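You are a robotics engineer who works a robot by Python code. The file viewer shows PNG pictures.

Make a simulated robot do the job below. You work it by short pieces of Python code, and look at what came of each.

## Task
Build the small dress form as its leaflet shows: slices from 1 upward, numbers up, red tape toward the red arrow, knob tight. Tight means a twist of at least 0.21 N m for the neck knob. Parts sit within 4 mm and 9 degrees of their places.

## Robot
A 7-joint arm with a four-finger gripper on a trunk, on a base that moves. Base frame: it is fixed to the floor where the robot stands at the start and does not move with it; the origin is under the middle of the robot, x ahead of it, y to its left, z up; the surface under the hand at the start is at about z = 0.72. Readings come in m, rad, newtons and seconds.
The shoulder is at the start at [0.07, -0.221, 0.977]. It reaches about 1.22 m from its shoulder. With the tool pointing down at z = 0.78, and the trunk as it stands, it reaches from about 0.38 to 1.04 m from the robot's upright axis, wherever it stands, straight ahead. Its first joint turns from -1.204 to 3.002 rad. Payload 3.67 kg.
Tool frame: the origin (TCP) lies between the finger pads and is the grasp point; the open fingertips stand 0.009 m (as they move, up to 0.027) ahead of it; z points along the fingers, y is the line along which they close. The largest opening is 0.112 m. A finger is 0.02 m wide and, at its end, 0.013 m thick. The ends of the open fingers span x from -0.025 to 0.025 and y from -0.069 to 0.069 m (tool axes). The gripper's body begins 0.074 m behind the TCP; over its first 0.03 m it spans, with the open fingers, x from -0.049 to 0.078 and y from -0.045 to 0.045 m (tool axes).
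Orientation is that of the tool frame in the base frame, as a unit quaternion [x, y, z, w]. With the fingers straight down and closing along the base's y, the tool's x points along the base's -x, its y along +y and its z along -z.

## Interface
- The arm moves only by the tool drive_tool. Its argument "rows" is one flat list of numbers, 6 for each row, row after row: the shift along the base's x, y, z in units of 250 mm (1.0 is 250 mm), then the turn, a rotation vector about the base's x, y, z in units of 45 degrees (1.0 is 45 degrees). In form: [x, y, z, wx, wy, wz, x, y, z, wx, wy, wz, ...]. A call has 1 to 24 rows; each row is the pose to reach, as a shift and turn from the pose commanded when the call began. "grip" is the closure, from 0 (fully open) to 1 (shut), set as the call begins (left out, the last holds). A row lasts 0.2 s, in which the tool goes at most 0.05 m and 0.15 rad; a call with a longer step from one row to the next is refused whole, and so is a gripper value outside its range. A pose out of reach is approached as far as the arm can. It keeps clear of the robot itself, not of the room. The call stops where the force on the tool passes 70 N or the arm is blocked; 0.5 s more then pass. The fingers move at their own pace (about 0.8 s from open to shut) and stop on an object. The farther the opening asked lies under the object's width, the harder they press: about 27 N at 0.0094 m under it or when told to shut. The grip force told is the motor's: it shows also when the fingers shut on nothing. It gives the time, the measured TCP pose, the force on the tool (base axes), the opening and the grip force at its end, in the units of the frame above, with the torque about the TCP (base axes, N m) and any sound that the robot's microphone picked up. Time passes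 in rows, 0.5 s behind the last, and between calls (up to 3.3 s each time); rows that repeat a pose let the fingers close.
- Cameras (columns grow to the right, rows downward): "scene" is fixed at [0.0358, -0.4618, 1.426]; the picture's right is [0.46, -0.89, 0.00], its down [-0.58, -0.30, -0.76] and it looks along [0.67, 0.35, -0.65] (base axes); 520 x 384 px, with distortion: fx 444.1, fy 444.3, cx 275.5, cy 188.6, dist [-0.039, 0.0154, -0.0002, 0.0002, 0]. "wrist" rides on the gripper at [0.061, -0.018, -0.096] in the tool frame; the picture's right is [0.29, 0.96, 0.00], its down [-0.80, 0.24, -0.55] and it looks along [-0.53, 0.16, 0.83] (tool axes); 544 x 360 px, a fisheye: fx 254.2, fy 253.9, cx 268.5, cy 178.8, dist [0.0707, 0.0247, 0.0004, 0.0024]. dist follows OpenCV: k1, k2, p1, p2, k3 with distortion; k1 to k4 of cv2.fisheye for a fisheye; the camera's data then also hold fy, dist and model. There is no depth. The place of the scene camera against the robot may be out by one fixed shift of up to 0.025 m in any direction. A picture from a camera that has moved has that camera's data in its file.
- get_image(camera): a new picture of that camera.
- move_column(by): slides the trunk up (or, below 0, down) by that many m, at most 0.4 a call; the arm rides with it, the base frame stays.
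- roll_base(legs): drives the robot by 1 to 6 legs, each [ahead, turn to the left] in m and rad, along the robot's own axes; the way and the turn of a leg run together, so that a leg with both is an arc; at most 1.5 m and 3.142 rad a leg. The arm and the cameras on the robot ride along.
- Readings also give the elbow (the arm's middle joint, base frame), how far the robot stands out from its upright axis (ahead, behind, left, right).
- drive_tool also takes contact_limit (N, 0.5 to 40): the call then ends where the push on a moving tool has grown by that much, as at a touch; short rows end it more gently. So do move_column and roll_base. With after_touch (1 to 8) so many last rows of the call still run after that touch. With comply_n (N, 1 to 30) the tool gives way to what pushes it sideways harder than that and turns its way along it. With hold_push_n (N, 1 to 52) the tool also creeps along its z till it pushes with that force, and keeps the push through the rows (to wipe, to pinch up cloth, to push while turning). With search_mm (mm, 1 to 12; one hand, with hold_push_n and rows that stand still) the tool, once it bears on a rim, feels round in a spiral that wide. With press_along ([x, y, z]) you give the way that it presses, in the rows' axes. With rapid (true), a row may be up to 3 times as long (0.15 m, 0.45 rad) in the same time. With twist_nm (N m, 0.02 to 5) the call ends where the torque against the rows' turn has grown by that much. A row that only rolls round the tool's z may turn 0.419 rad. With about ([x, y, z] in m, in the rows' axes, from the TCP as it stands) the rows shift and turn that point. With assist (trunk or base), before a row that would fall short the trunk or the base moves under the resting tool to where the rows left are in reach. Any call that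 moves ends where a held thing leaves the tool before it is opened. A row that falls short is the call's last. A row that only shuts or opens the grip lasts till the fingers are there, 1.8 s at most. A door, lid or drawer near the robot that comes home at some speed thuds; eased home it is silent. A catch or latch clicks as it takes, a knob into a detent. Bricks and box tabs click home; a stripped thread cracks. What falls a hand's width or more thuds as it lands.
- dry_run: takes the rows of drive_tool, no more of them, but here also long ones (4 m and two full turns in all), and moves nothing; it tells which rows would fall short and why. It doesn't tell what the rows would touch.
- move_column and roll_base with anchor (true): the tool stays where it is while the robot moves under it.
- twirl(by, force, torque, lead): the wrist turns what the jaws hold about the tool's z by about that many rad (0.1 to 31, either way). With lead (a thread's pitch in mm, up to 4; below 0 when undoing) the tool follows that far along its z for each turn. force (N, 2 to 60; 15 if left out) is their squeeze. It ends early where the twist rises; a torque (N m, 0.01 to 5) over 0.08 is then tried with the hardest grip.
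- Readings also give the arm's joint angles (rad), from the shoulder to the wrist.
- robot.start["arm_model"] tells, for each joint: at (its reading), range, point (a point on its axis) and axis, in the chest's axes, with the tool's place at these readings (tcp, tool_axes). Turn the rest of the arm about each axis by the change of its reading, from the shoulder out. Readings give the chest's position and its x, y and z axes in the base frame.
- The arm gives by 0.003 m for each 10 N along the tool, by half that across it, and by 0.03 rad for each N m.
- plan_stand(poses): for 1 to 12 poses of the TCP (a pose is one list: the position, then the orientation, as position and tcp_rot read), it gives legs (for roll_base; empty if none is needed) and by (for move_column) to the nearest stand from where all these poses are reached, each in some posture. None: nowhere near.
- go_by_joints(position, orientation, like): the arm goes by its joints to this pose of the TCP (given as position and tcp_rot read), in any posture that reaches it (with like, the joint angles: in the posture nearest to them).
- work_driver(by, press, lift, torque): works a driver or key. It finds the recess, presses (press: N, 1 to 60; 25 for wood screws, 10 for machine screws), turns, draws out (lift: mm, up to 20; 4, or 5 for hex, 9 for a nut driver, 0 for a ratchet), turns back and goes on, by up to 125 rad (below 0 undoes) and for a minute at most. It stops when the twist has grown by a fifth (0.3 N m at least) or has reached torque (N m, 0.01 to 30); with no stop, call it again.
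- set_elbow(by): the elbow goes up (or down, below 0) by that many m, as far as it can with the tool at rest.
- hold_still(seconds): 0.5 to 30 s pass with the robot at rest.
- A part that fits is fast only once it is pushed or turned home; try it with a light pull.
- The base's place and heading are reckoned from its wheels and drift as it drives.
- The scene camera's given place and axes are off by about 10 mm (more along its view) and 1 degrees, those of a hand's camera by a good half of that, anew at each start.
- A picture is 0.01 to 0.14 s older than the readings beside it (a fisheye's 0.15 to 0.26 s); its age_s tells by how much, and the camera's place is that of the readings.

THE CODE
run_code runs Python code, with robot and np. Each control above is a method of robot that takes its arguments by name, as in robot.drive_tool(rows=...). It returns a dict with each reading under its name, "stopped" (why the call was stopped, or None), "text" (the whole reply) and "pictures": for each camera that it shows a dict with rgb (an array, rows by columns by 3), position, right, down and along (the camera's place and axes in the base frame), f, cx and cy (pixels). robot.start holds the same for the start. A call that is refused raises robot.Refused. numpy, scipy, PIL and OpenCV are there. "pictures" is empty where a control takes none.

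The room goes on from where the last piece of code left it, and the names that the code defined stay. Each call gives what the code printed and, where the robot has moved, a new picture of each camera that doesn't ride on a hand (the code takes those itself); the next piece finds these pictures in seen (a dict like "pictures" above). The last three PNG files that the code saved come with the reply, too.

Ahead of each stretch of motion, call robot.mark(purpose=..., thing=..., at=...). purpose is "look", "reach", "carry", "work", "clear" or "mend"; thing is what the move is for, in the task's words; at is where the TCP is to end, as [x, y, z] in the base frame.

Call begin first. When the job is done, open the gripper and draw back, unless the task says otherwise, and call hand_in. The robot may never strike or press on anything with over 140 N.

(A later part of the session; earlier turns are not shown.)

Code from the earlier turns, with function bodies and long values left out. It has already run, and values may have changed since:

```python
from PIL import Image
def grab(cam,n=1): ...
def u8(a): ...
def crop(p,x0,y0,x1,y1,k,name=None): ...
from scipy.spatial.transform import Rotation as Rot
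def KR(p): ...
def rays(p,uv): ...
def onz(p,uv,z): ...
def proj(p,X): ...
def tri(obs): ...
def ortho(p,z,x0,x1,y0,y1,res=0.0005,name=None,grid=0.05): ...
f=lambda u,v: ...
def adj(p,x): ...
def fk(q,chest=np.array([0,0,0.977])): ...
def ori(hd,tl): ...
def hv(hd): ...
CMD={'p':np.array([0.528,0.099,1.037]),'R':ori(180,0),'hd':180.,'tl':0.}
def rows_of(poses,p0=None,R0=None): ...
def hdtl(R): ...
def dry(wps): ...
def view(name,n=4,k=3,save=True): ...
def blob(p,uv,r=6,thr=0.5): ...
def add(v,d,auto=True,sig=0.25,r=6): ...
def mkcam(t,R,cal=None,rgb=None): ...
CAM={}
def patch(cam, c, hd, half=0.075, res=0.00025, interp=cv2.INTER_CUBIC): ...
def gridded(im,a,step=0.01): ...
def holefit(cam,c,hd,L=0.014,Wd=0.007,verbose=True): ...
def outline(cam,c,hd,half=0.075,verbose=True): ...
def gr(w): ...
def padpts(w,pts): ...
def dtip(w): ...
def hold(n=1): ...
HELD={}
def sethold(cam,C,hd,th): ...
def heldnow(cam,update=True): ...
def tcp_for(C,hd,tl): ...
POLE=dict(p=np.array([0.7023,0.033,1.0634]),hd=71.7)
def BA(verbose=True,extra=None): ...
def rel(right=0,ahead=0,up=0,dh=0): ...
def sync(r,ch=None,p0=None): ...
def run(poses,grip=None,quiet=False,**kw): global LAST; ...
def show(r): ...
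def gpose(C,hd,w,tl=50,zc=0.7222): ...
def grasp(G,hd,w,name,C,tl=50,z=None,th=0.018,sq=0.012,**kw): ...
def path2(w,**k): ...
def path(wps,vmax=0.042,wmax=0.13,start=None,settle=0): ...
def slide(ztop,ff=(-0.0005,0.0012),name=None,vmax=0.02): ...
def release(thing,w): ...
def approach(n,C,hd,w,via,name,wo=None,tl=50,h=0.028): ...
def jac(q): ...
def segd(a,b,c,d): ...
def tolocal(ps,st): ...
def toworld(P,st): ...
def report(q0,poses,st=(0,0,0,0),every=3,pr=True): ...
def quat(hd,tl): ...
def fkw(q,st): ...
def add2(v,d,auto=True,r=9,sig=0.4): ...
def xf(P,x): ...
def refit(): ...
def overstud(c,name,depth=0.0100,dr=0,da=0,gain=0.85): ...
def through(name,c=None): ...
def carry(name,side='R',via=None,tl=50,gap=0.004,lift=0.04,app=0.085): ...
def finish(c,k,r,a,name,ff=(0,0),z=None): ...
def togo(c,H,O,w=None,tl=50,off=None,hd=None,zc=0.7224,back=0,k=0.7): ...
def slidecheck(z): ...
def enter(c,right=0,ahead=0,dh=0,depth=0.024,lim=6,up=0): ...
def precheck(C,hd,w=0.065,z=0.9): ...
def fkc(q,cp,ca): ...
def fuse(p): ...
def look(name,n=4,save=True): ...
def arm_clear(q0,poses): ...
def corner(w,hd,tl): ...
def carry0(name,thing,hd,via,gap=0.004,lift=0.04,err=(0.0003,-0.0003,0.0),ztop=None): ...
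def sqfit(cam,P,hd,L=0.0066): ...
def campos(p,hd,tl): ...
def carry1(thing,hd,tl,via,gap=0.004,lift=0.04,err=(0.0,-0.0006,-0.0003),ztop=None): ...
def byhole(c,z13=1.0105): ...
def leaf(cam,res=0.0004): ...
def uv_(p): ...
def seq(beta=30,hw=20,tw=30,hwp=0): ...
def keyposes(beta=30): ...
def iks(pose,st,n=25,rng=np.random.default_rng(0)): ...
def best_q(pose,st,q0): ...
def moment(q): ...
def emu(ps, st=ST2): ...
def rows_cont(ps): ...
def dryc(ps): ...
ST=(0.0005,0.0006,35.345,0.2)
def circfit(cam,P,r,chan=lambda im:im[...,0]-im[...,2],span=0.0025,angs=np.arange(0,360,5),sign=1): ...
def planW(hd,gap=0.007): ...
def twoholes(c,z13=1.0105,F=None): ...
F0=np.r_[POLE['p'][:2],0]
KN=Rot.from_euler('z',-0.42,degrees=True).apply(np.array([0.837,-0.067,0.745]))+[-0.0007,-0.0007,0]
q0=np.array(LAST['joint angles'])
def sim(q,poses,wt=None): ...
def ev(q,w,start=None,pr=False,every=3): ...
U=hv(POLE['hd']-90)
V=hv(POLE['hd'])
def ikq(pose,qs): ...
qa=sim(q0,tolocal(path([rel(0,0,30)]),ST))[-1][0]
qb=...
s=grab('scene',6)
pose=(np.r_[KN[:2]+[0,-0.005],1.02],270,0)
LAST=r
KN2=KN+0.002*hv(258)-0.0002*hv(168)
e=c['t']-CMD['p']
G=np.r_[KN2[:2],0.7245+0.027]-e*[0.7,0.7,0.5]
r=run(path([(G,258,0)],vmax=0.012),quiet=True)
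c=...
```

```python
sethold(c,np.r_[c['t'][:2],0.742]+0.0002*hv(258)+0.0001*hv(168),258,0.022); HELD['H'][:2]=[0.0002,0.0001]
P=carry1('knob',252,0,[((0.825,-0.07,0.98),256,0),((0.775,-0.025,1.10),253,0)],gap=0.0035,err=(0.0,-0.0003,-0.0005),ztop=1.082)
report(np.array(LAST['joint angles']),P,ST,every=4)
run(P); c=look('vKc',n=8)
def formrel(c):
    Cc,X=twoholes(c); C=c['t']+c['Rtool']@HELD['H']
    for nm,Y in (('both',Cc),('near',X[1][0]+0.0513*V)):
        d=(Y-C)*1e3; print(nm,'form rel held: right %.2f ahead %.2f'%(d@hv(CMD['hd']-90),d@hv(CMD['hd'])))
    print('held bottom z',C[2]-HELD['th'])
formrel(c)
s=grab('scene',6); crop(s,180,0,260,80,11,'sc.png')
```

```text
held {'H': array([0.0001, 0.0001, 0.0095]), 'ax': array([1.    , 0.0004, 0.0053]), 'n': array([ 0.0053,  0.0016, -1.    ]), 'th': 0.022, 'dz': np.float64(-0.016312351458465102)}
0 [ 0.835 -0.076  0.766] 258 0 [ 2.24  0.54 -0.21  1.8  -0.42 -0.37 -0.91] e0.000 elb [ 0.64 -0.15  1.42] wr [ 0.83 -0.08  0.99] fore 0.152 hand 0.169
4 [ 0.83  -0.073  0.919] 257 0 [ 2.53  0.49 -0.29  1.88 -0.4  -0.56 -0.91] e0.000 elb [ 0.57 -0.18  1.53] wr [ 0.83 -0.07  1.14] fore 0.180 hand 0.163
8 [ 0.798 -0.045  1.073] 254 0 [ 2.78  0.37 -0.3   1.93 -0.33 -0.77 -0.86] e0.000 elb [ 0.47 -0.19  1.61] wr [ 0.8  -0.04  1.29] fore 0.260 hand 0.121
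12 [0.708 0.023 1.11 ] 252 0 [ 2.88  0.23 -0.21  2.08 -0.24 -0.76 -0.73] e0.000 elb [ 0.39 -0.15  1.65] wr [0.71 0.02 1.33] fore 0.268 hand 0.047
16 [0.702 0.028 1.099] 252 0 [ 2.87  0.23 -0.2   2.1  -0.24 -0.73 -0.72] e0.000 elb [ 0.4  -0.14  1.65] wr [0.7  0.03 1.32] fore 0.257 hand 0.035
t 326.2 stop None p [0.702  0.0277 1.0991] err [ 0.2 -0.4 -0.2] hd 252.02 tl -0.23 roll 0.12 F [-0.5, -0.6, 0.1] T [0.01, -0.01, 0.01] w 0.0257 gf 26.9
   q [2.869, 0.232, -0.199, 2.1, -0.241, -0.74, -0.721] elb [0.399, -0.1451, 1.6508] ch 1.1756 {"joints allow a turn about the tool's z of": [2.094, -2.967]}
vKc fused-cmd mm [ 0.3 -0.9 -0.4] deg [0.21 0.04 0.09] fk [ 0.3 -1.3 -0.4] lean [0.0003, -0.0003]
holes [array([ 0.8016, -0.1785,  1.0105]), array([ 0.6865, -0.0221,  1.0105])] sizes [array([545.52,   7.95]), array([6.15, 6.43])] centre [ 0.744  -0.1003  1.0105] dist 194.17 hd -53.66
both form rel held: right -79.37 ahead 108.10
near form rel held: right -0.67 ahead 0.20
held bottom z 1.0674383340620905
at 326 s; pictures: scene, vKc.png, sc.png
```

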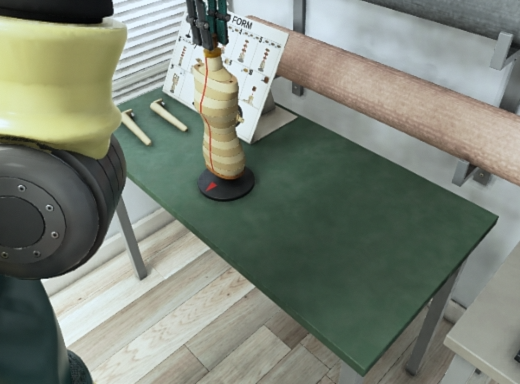

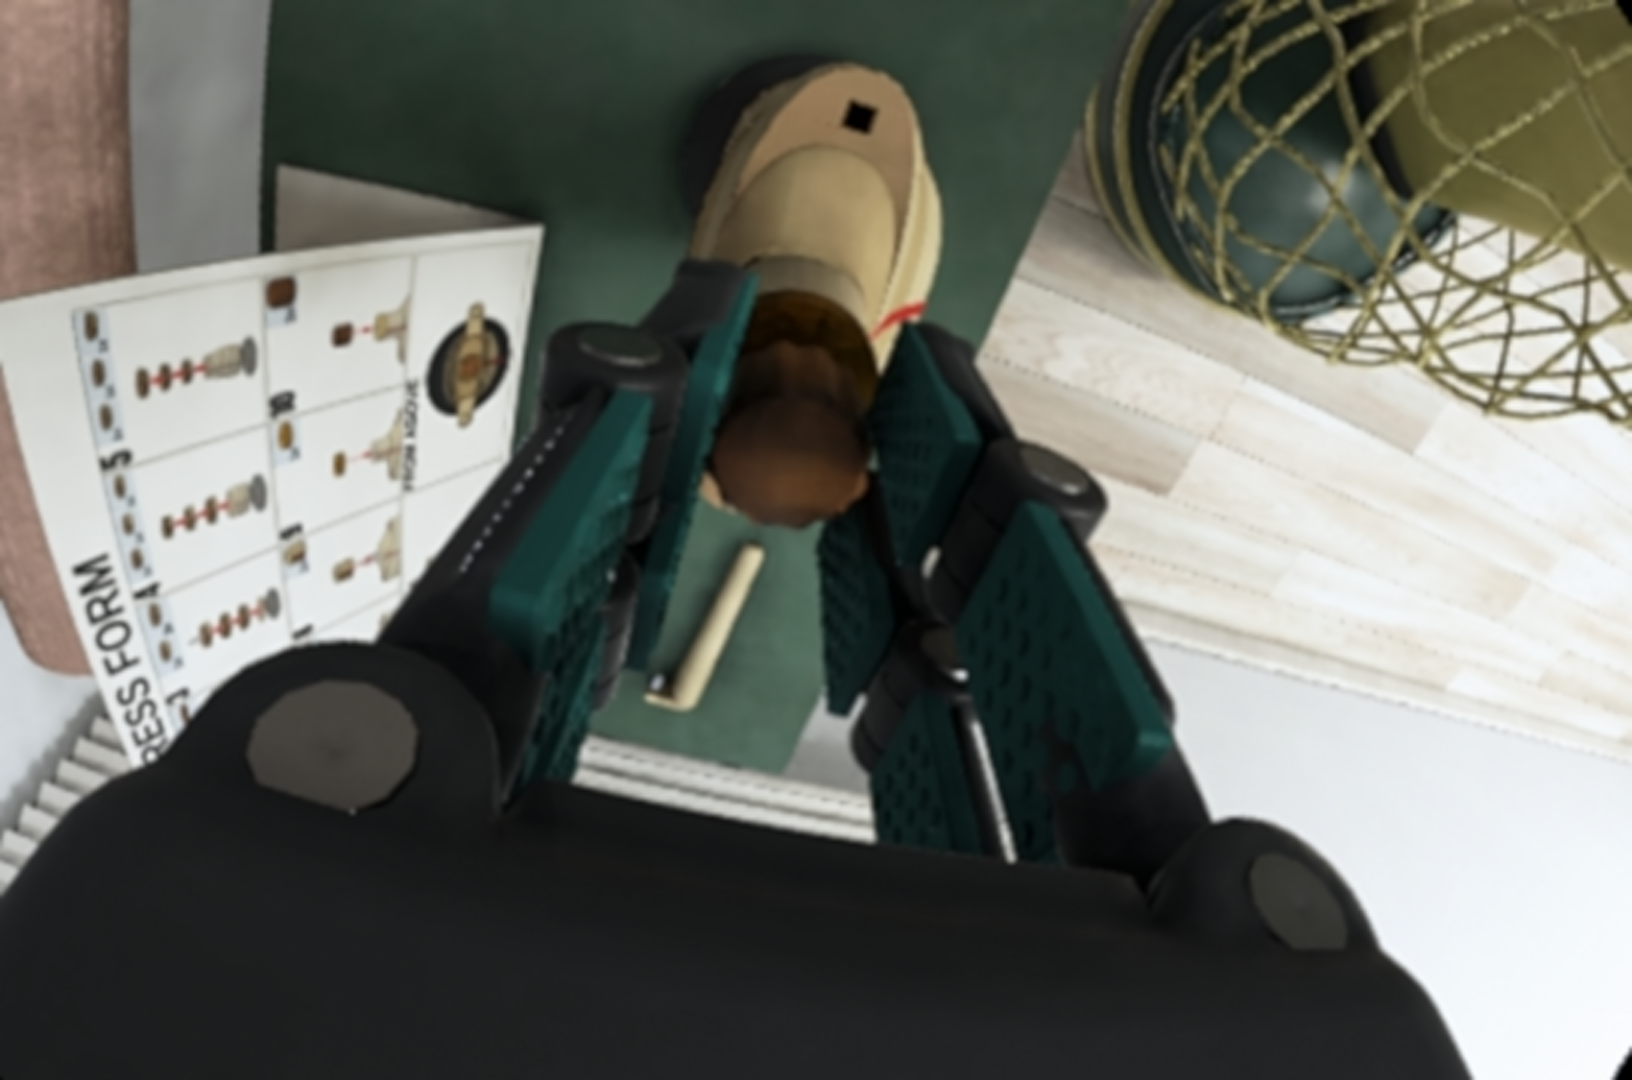

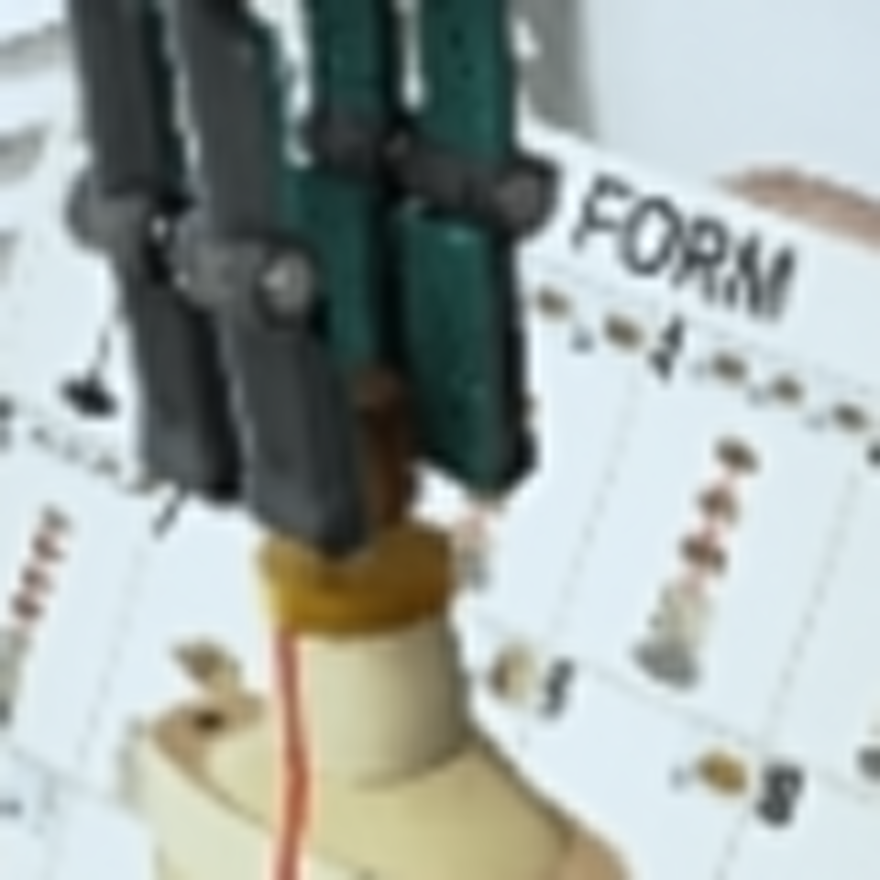

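```python
p1=rel(-0.7,0.0,-1.0); P=[p1]+path([rel(-0.7,0.0,-8.5)],vmax=0.0018,start=p1,settle=1)
r=run(P,contact_limit=3); print(r['text'][:100]); c=look('vKd',n=8)
def formrel(c):
    A=np.r_[POLE['p'][:2],1.0105]-0.0513*V; X=sqfit(c,A,POLE['hd']); C=c['t']+c['Rtool']@HELD['H']; Y=X[0]+0.0513*V+0.0004*U
    d=(Y-C)*1e3; print('stud rel held: right %.2f ahead %.2f'%(d@hv(CMD['hd']-90),d@hv(CMD['hd'])),'held bottom z',C[2]-HELD['th'])
formrel(c)
s=grab('scene',6); crop(s,180,0,260,80,11,'sc.png')
```

```text
t 327.5 stop stopped in row 4: the force on the tool changed by as much as was asked; the commanded pose now lies on the row's line, as far along as the tool got p [0.7025 0.028  1.0967] err [ 0.1  0.2 -0. ] hd 252.02 tl -0.09 roll -0.07 F [1.5, -1.4, -1.3] T [-0.05, -0.01, -0.04] w 0.0257 gf 26.9
   q [2.864, 0.23, -0.199, 2.1, -0.243, -0.735, -0.719] elb [0.3962, -0.1442, 1.6534] ch 1.1757 {"joints allow a turn about the tool's z of": [2.094, -2.967]}
time_s: 327.5
position: [0.7025, 0.028, 1.0967]
tcp_rot: [-0.588, 0.809, 0.0, 0.001]
force: [1.5, -1
vKd fused-cmd mm [-0.4 -0.2 -0.7] deg [ 0.05 -0.02  0.14] fk [-1.1 -0.8 -1.3] lean [0.0003, -0.0003]
stud rel held: right -0.28 ahead -0.14 held bottom z 1.0645911334153964
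at 328 s; pictures: scene, vKd.png, sc.png
```

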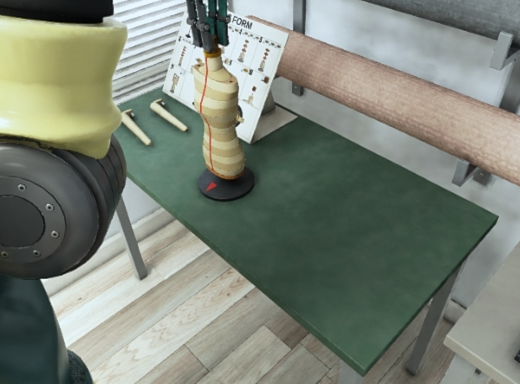

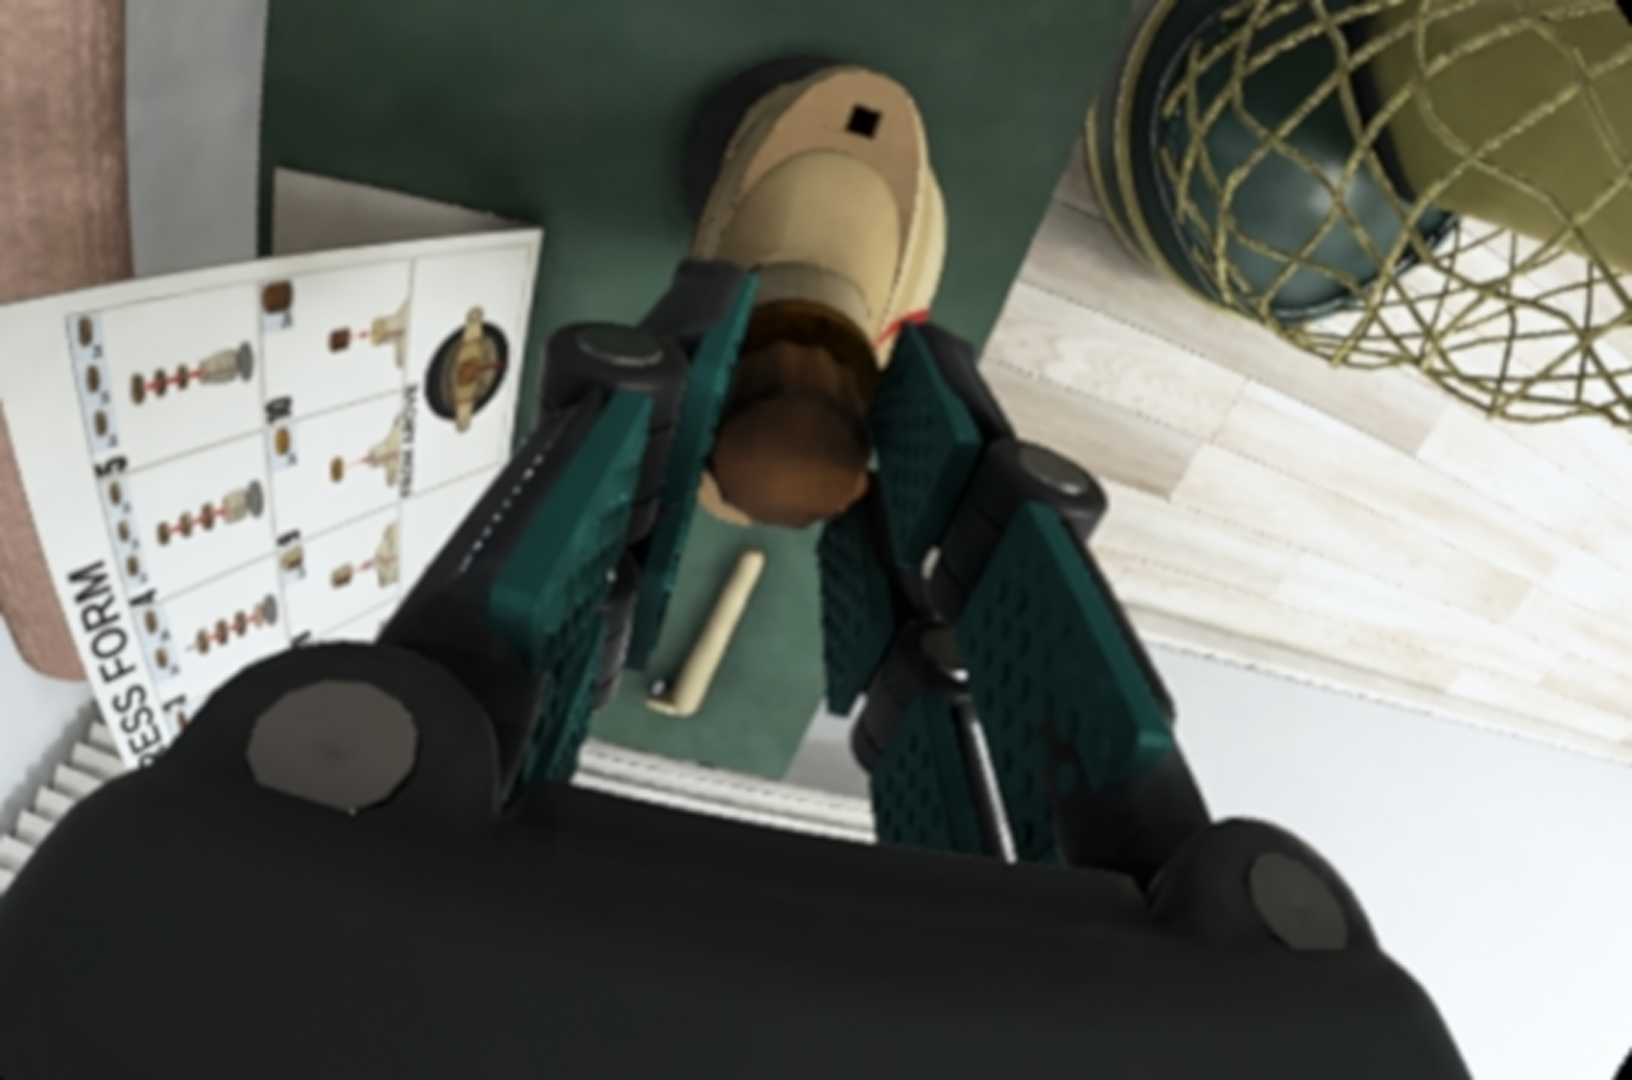

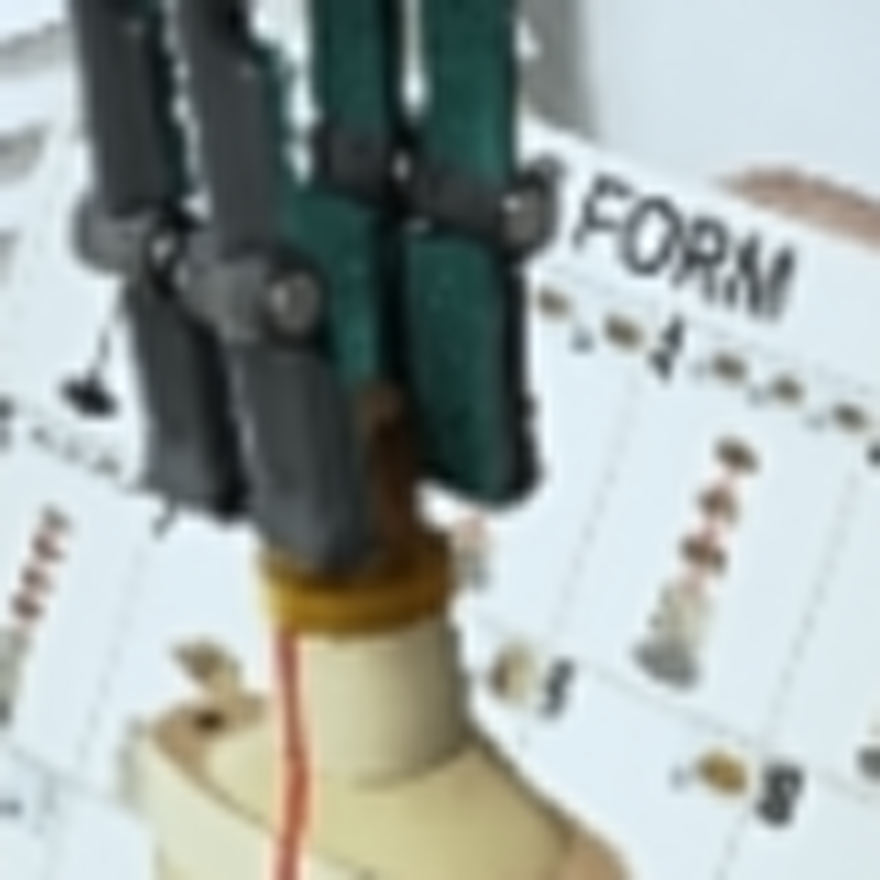

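```python
robot.mark(purpose='work',thing='knob',at=[float(CMD['p'][0]),float(CMD['p'][1]),float(CMD['p'][2]-0.005)])
P=[rel(0,0,0,-a) for a in (8,25,45,65,85,100,108,108)]
r=run(P,hold_push_n=3,twist_nm=0.12); print(r['text'])
c=look('vKe',n=6); print(c['t'])
```

```text
t 329.5 stop None p [0.7017 0.0279 1.0956] err [-0.7  0.1 -1.1] hd 143.75 tl -0.25 roll -0.04 F [0.3, -4.1, 3.8] T [-0.03, 0.01, 0.0] w 0.0257 gf 27.0
   q [2.719, -0.173, -0.482, 2.101, 0.478, -0.785, 0.508] elb [0.3384, 0.0599, 1.6334] ch 1.1753 {"joints allow a turn about the tool's z of": [0.349, -4.887]}
time_s: 329.5
position: [0.7017, 0.0279, 1.0956]
tcp_rot: [0.311, 0.95, -0.001, 0.002]
force: [0.3, -4.1, 3.8]
torque: [-0.03, 0.01, 0.0]
width: 0.0257
gripper_force: 27.0
joint angles: [2.719, -0.173, -0.482, 2.101, 0.478, -0.785, 0.508]
elbow: [0.3384, 0.0599, 1.6334]
joints allow a turn about the tool's z of: [0.349, -4.887]
trunk travel left (down, up): [-0.623, 0.217]
robot x, y, heading: [0.0013, 0.0013, 0.618]
stands out: [0.659, 0.28, 0.3, 0.452]
chest position: [-0.0006, 0.001, 1.1753]
chest axes: [[0.8161, 0.5778, 0.0002], [-0.5778, 0.8161, 0.0003], [0.0, -0.0003, 1.0]]
vKe fused-cmd mm [-0.7 -0.2 -2. ] deg [-0.15 -0.19 -0.28] fk [-0.1 -0.8 -0.1] lean [0.0, -0.0003]
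[0.7017 0.0276 1.0947]
at 330 s; pictures: scene, vKe.png
```

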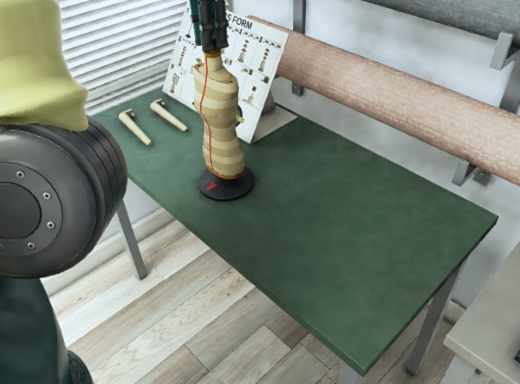

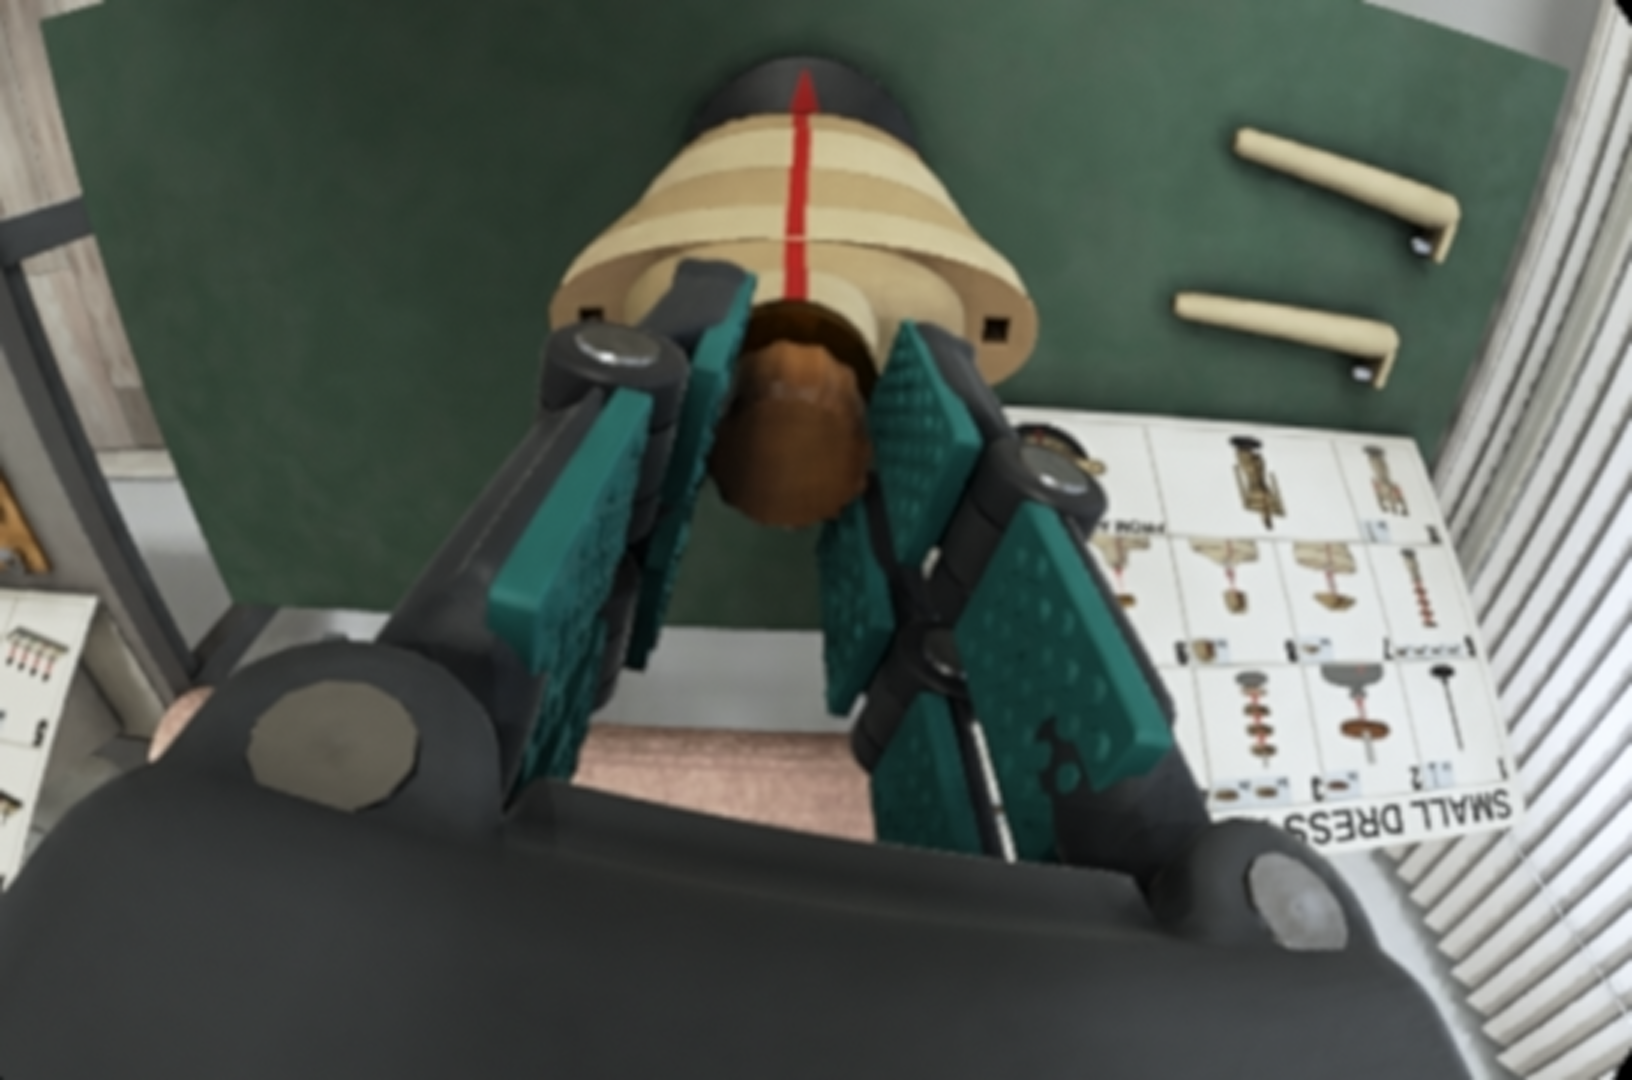

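```python
CMD['p'][2]-=0.0017
P=[(CMD['p']+[0,-0.0005,dz],CMD['hd'],0) for dz in (0.0008,0.0016,0.0023,0.0023,0.0023)]
r=run(P,contact_limit=7); print(r['text'][:260])
```

```text
t 330.7 stop None p [0.7017 0.0278 1.0956] err [-0.7  0.5 -1.7] hd 143.64 tl 0.00 roll 0.00 F [0.6, -2.9, -3.4] T [-0.07, 0.03, -0.02] w 0.0257 gf 26.9
   q [2.721, -0.175, -0.482, 2.101, 0.478, -0.789, 0.51] elb [0.3403, 0.0595, 1.6331] ch 1.1755 {'mean force': [0.98, -2.67, -3.77], "joints allow a turn about the tool's z of": [0.349, -4.887]}
time_s: 330.7
position: [0.7017, 0.0278, 1.0956]
tcp_rot: [0.312, 0.95, 0.0, 0.0]
force: [0.6, -2.9, -3.4]
mean force: [0.98, -2.67, -3.77]
torque: [-0.07, 0.03, -0.02]
width: 0.0257
gripper_force: 26.9
joint angles: [2.721, -0.175, -0.482, 2.101, 0.478, -0.78
at 331 s; pictures: scene
```

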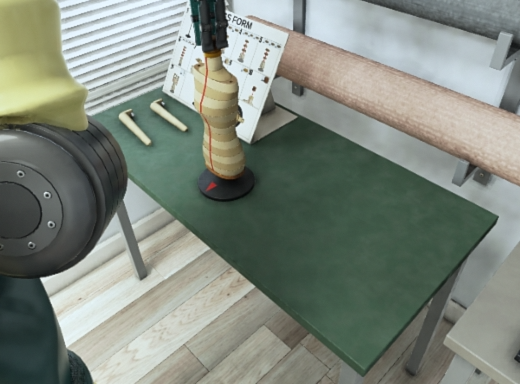

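```python
r=robot.twirl(by=31,force=15,torque=0.3,lead=1.0); LAST=r; print(r['text'])
s=grab('scene',6); crop(s,180,0,260,80,11,'sc.png')
p=grab('wrist',4); crop(p,0,0,544,360,3,'w.png')
```

```text
time_s: 396.9
position: [0.7023, 0.0278, 1.0951]
tcp_rot: [0.319, 0.948, 0.005, 0.004]
force: [-0.6, -0.5, -0.3]
mean force: [0.06, -0.08, -0.4]
torque: [0.0, 0.05, 0.01]
width: 0.0383
gripper_force: 0.1
joint angles: [2.742, -0.136, -0.454, 2.108, 0.435, -0.757, 0.564]
elbow: [0.3432, 0.0364, 1.639]
trunk travel left (down, up): [-0.623, 0.217]
robot x, y, heading: [0.0013, 0.0013, 0.618]
stands out: [0.657, 0.28, 0.3, 0.453]
chest position: [0.0004, -0.001, 1.1755]
chest axes: [[0.8161, 0.578, -0.0001], [-0.578, 0.8161, 0.0003], [0.0003, -0.0002, 1.0]]
fingers rolled: 18.85
strokes: 7
at 397 s; pictures: scene, sc.png, w.png
```

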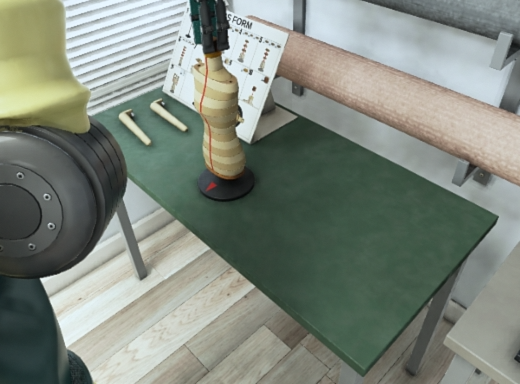

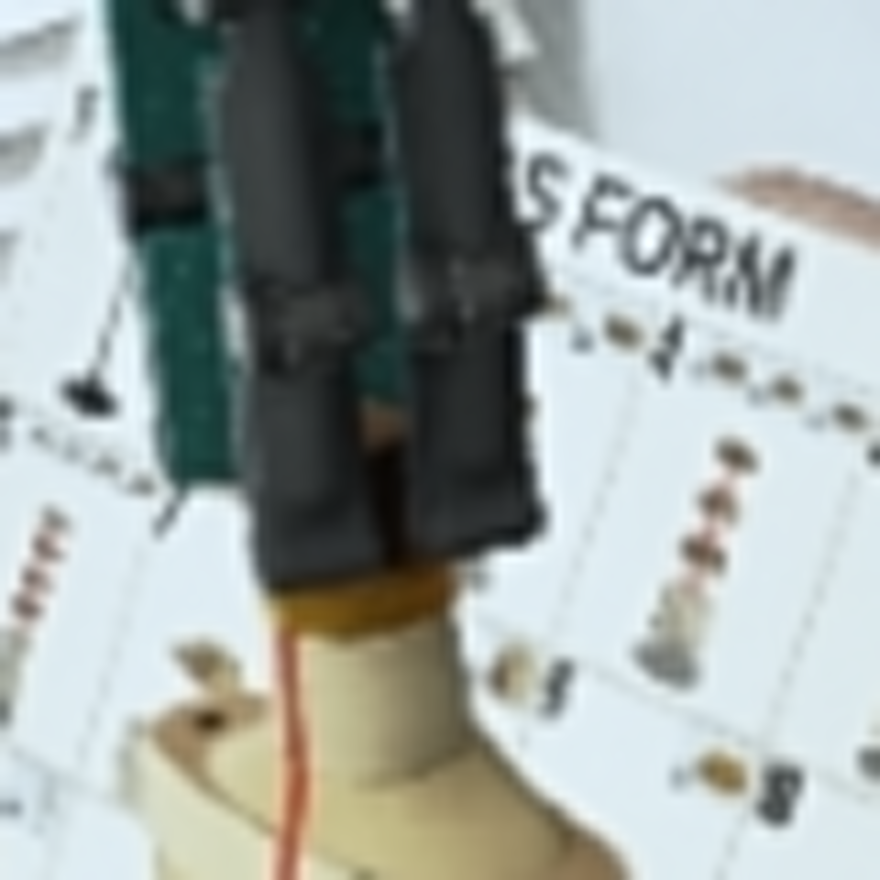

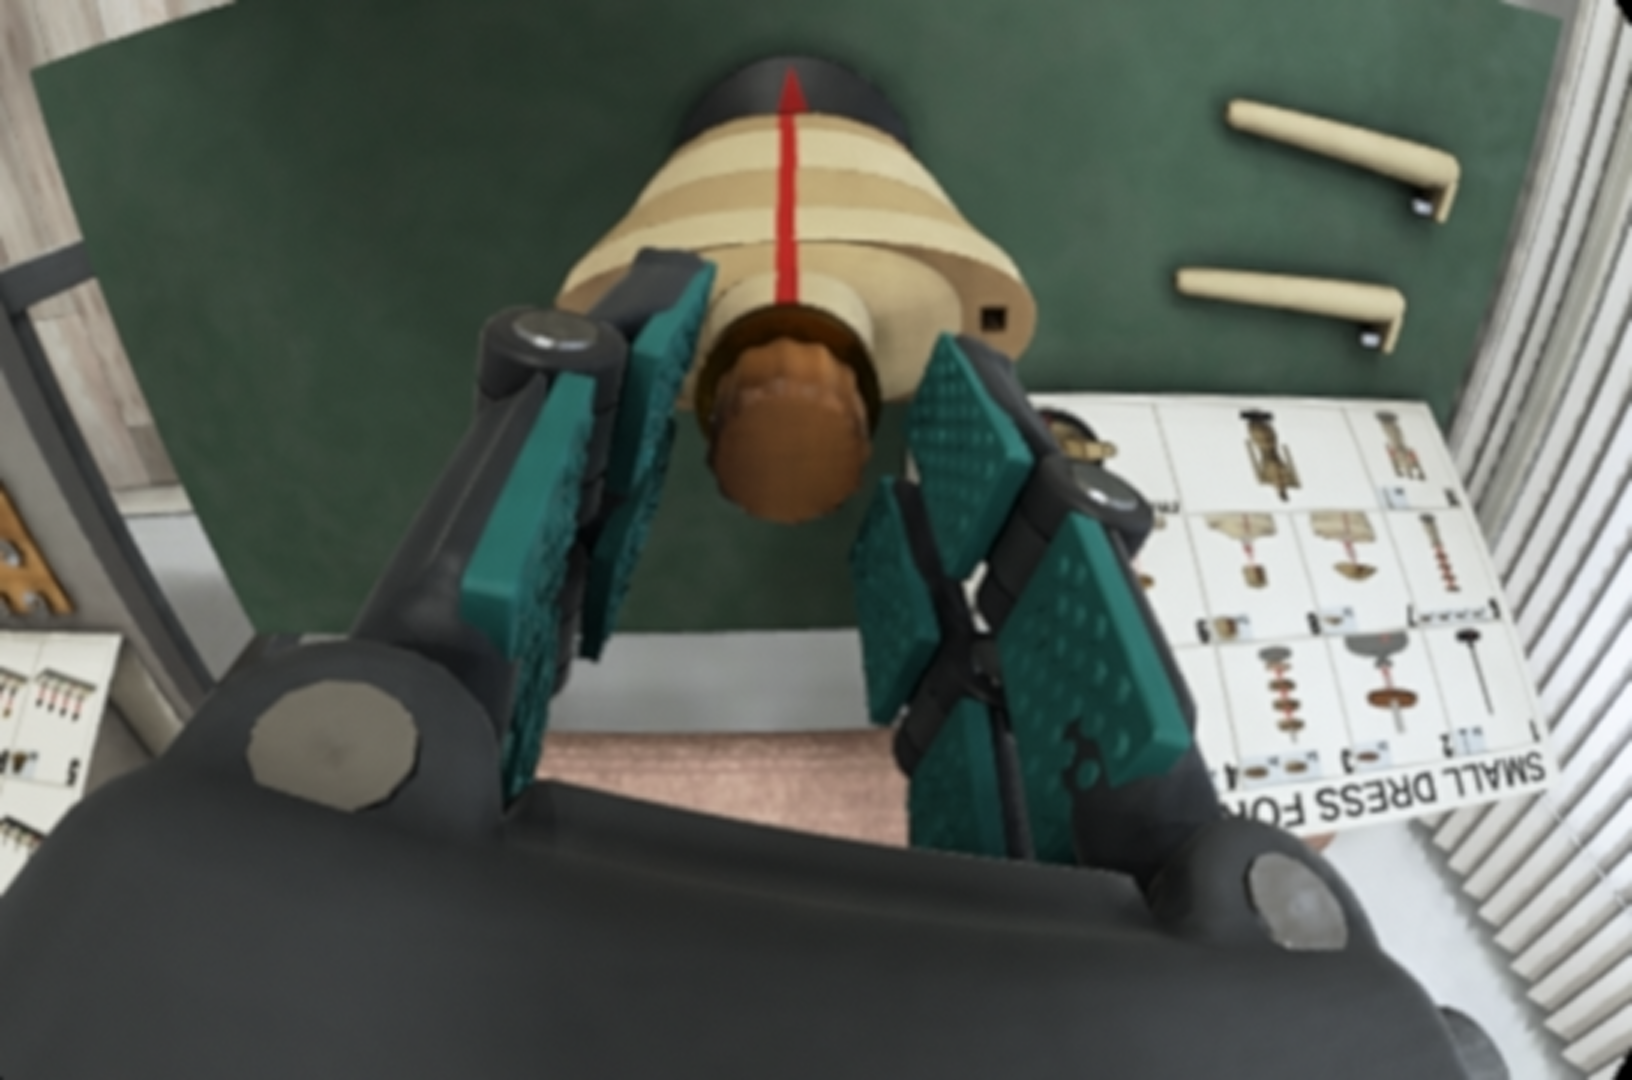

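```python
print({k:v for k,v in r.items() if k not in('pictures','text')})
sync(r); c=look('vKf',n=8,save=False); print(c['t'])
ims=[]
for nm in ('vKe','vKf'):
    cc=CAM[nm]; x=cc['Rtool'][:,0]; h=np.degrees(np.arctan2(x[1],x[0]))
    im,a,b=patch(cc,np.r_[F0[:2],1.060],h,0.03,0.0001); ims.append(gridded(255*np.clip(im/160,0,1)**0.7,a,0.005))
Image.fromarray(np.hstack(ims)).save('plan.png')
```

```text
{'stopped': None, 'time_s': 396.9, 'position': [0.7023, 0.0278, 1.0951], 'tcp_rot': [0.319, 0.948, 0.005, 0.004], 'force': [-0.6, -0.5, -0.3], 'mean force': [0.06, -0.08, -0.4], 'torque': [0.0, 0.05, 0.01], 'width': 0.0383, 'gripper_force': 0.1, 'joint angles': [2.742, -0.136, -0.454, 2.108, 0.435, -0.757, 0.564], 'elbow': [0.3432, 0.0364, 1.639], 'trunk travel left (down, up)': [-0.623, 0.217], 'robot x, y, heading': [0.0013, 0.0013, 0.618], 'stands out': [0.657, 0.28, 0.3, 0.453], 'chest position': [0.0004, -0.001, 1.1755], 'chest axes': [[0.8161, 0.578, -0.0001], [-0.578, 0.8161, 0.0003], [0.0003, -0.0002, 1.0]], 'fingers rolled': 18.85, 'strokes': 7}
vKf fused-cmd mm [-0.1 -0.8 -0.5] deg [ 0.08  0.06 -0.03] fk [ 0.3  0.3 -0.5] lean [0.0003, -0.0002]
[0.7022 0.027  1.0946]
at 397 s; pictures: plan.png
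```

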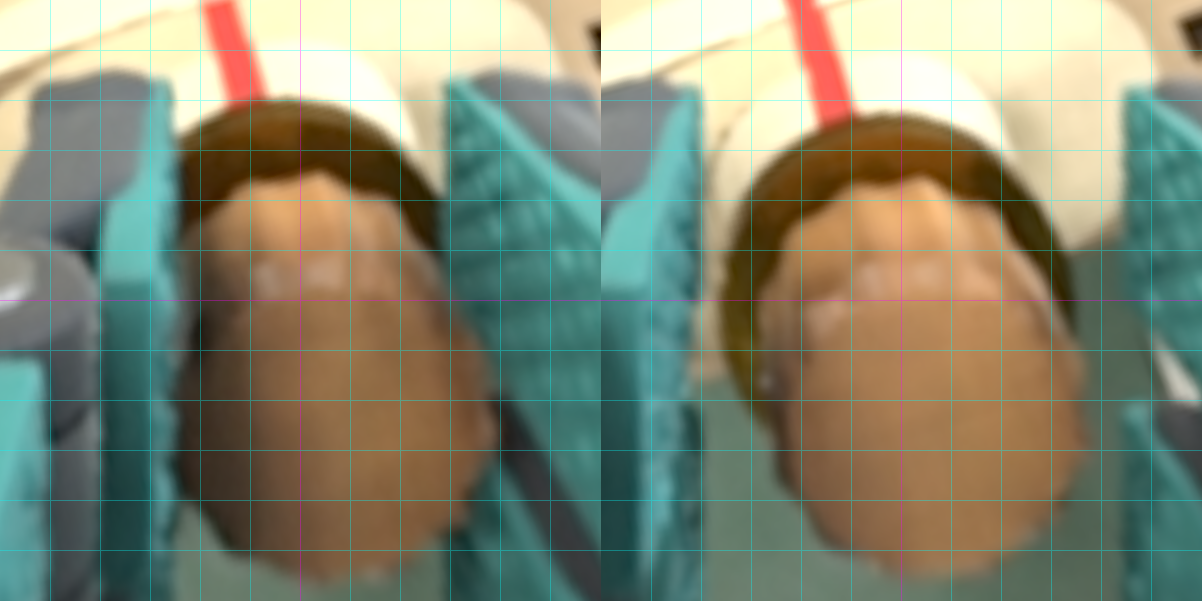

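```python
r=robot.twirl(by=20,force=15,torque=0.3,lead=1.0); LAST=r; print(r['stopped']); print(r['text'])
s=grab('scene',6); crop(s,180,0,260,80,11,'sc.png')
p=grab('wrist',4); crop(p,0,0,544,360,3,'w.png')
```

```text
the twist at the wrist rose to the torque asked for
time_s: 427.4
position: [0.7011, 0.0291, 1.0938]
tcp_rot: [0.774, -0.633, -0.001, -0.003]
force: [0.4, 0.0, -0.3]
mean force: [0.1, 0.37, -0.02]
torque: [-0.01, 0.0, 0.04]
width: 0.0386
gripper_force: 0.1
joint angles: [2.889, 0.398, -0.098, 2.103, -0.504, -0.791, -0.993]
elbow: [0.4309, -0.2213, 1.6296]
trunk travel left (down, up): [-0.623, 0.217]
robot x, y, heading: [0.0013, 0.0013, 0.618]
stands out: [0.65, 0.28, 0.3, 0.506]
chest position: [0.0005, -0.0011, 1.1755]
chest axes: [[0.8161, 0.5779, -0.0002], [-0.5779, 0.8161, 0.0004], [0.0004, -0.0002, 1.0]]
fingers rolled: 4.328
strokes: 4
stopped: the twist at the wrist rose to the torque asked for
at 427 s; pictures: scene, sc.png, w.png
```

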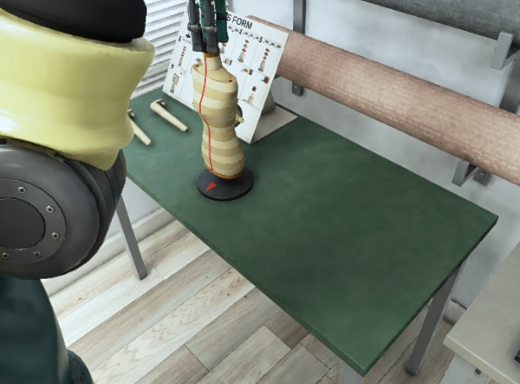

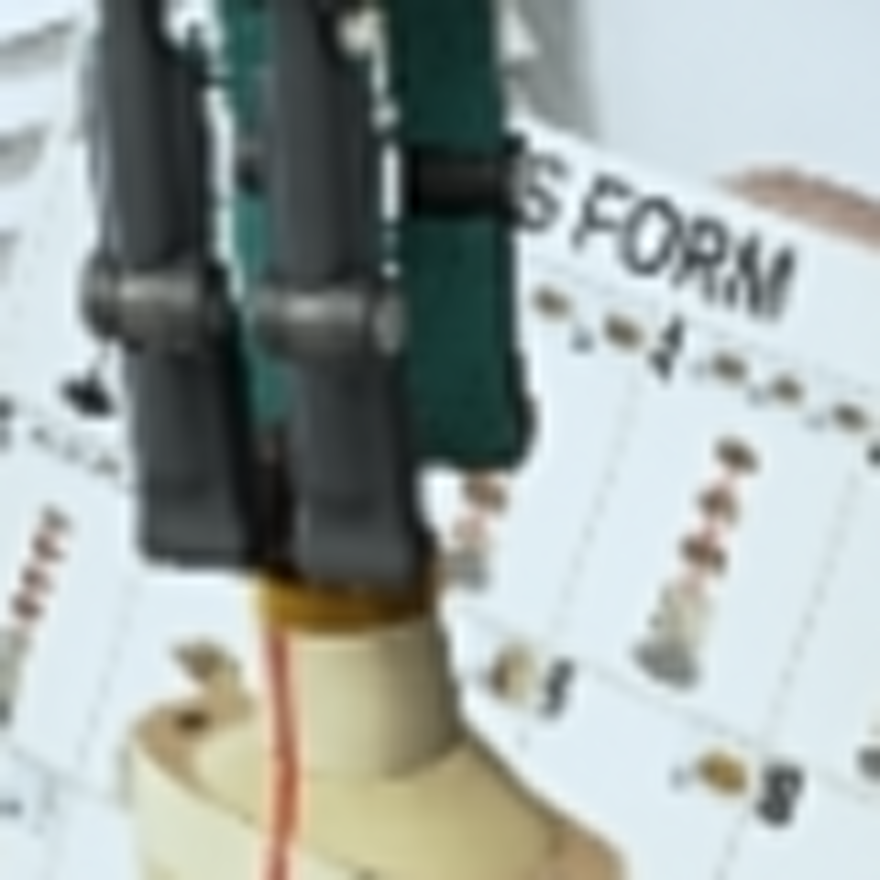

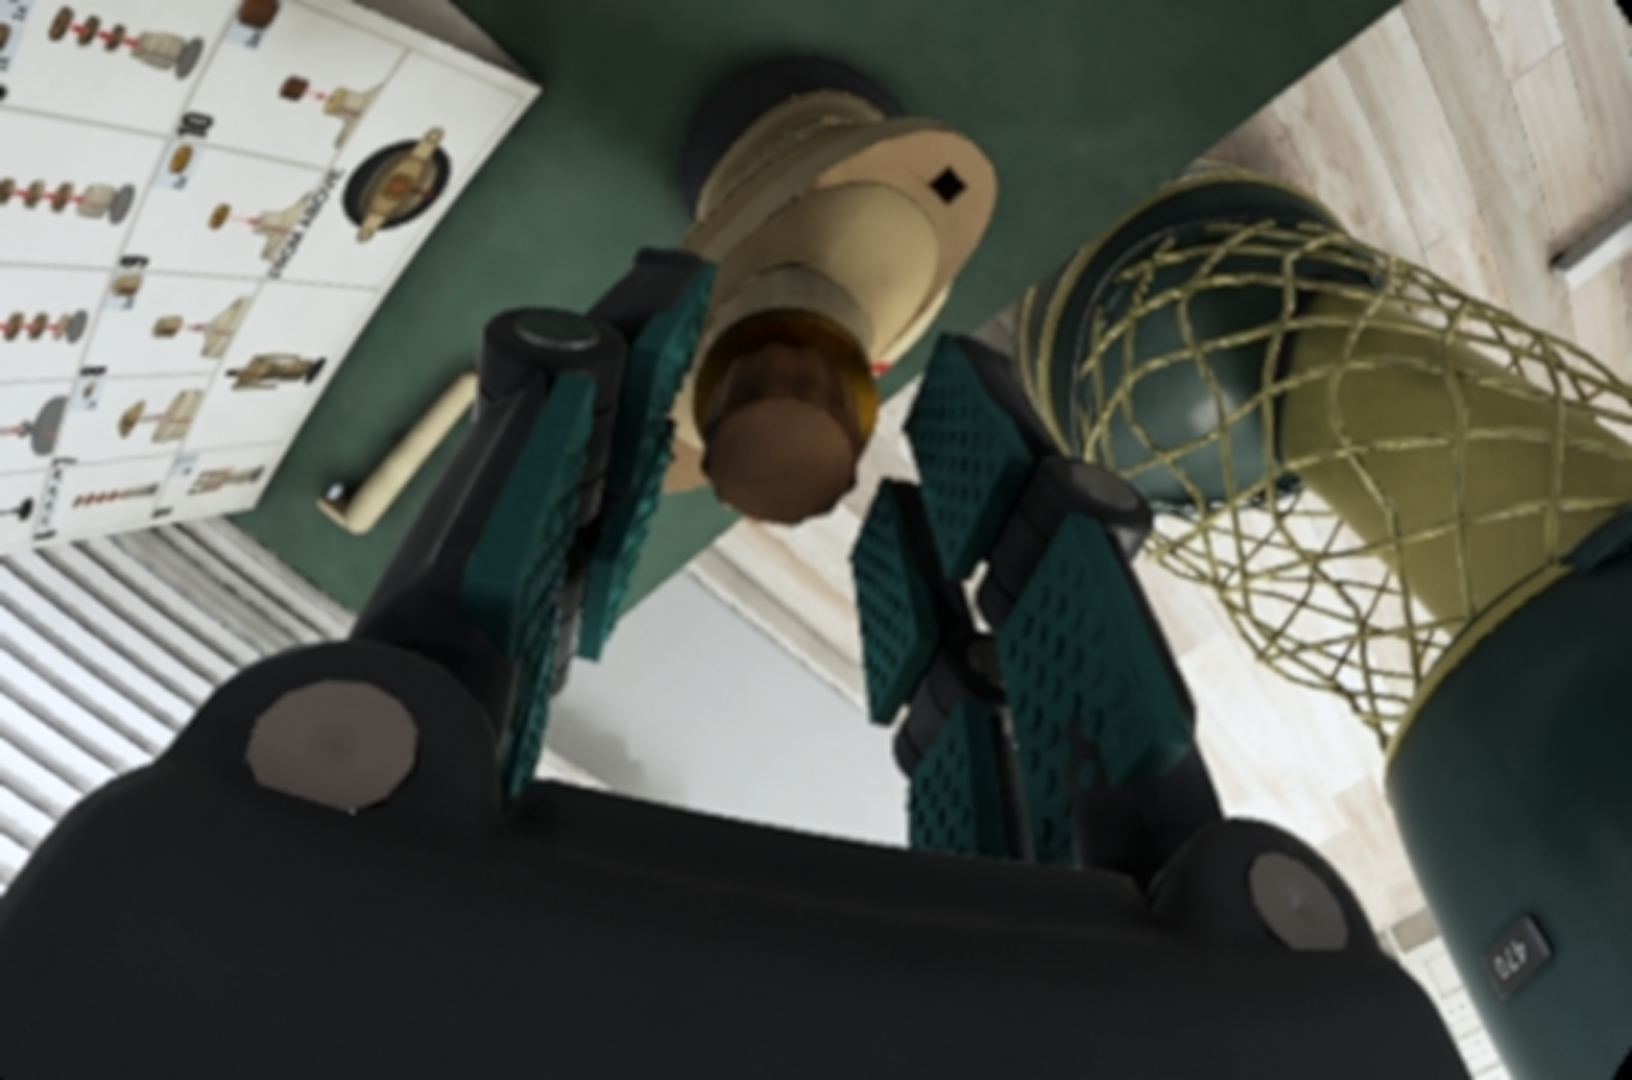

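```python
CMD['hd']=281; sync(r); print(CMD)
c=look('vKg',n=8,save=False)
A=np.r_[F0[:2],1.0105]-0.0513*V; X=sqfit(c,A+[-0.002,0.002,0],POLE['hd']); print(X,(X[0]-A)*1e3)
s=grab('scene',10); S2=dict(CAM['S']); S2['rgb']=s['rgb']
a=crop(CAM['S'],185,150,265,210,9); b=crop(s,185,150,265,210,9)
Image.fromarray(u8(np.hstack([a,b]))).save('cmp.png')
ims=[gridded(*patch(cc,np.r_[F0[:2],0.73],72,0.1,0.0003)[:2]) for cc in (CAM['S'],S2)]
Image.fromarray(np.hstack(ims)).save('plan.png')
ims=[gridded(*patch(c,np.r_[F0[:2],z],72,0.07,0.0002)[:2]) for z in (1.0105,1.082)]
Image.fromarray(np.hstack(ims)).save('plan2.png')
```

```text
{'p': array([0.7011, 0.0291, 1.0938]), 'R': array([[ 0.1984, -0.9801,  0.0023],
       [-0.9801, -0.1984,  0.0059],
       [-0.0053, -0.0034, -1.    ]]), 'hd': np.float64(281.4448594324482), 'tl': np.float64(-0.30637712862035266)}
vKg fused-cmd mm [ 0.2 -1.6 -0.2] deg [0.02 0.1  0.09] fk [-0.9  0.2 -1.5] lean [0.0004, -0.0002]
(array([ 0.6872, -0.0197,  1.0105]), np.float64(73.8221303570292), np.float64(6.261316777802056), np.float64(6.493450847358081)) [1.6209 1.4689 0.    ]
at 427 s; pictures: cmp.png, plan.png, plan2.png
```

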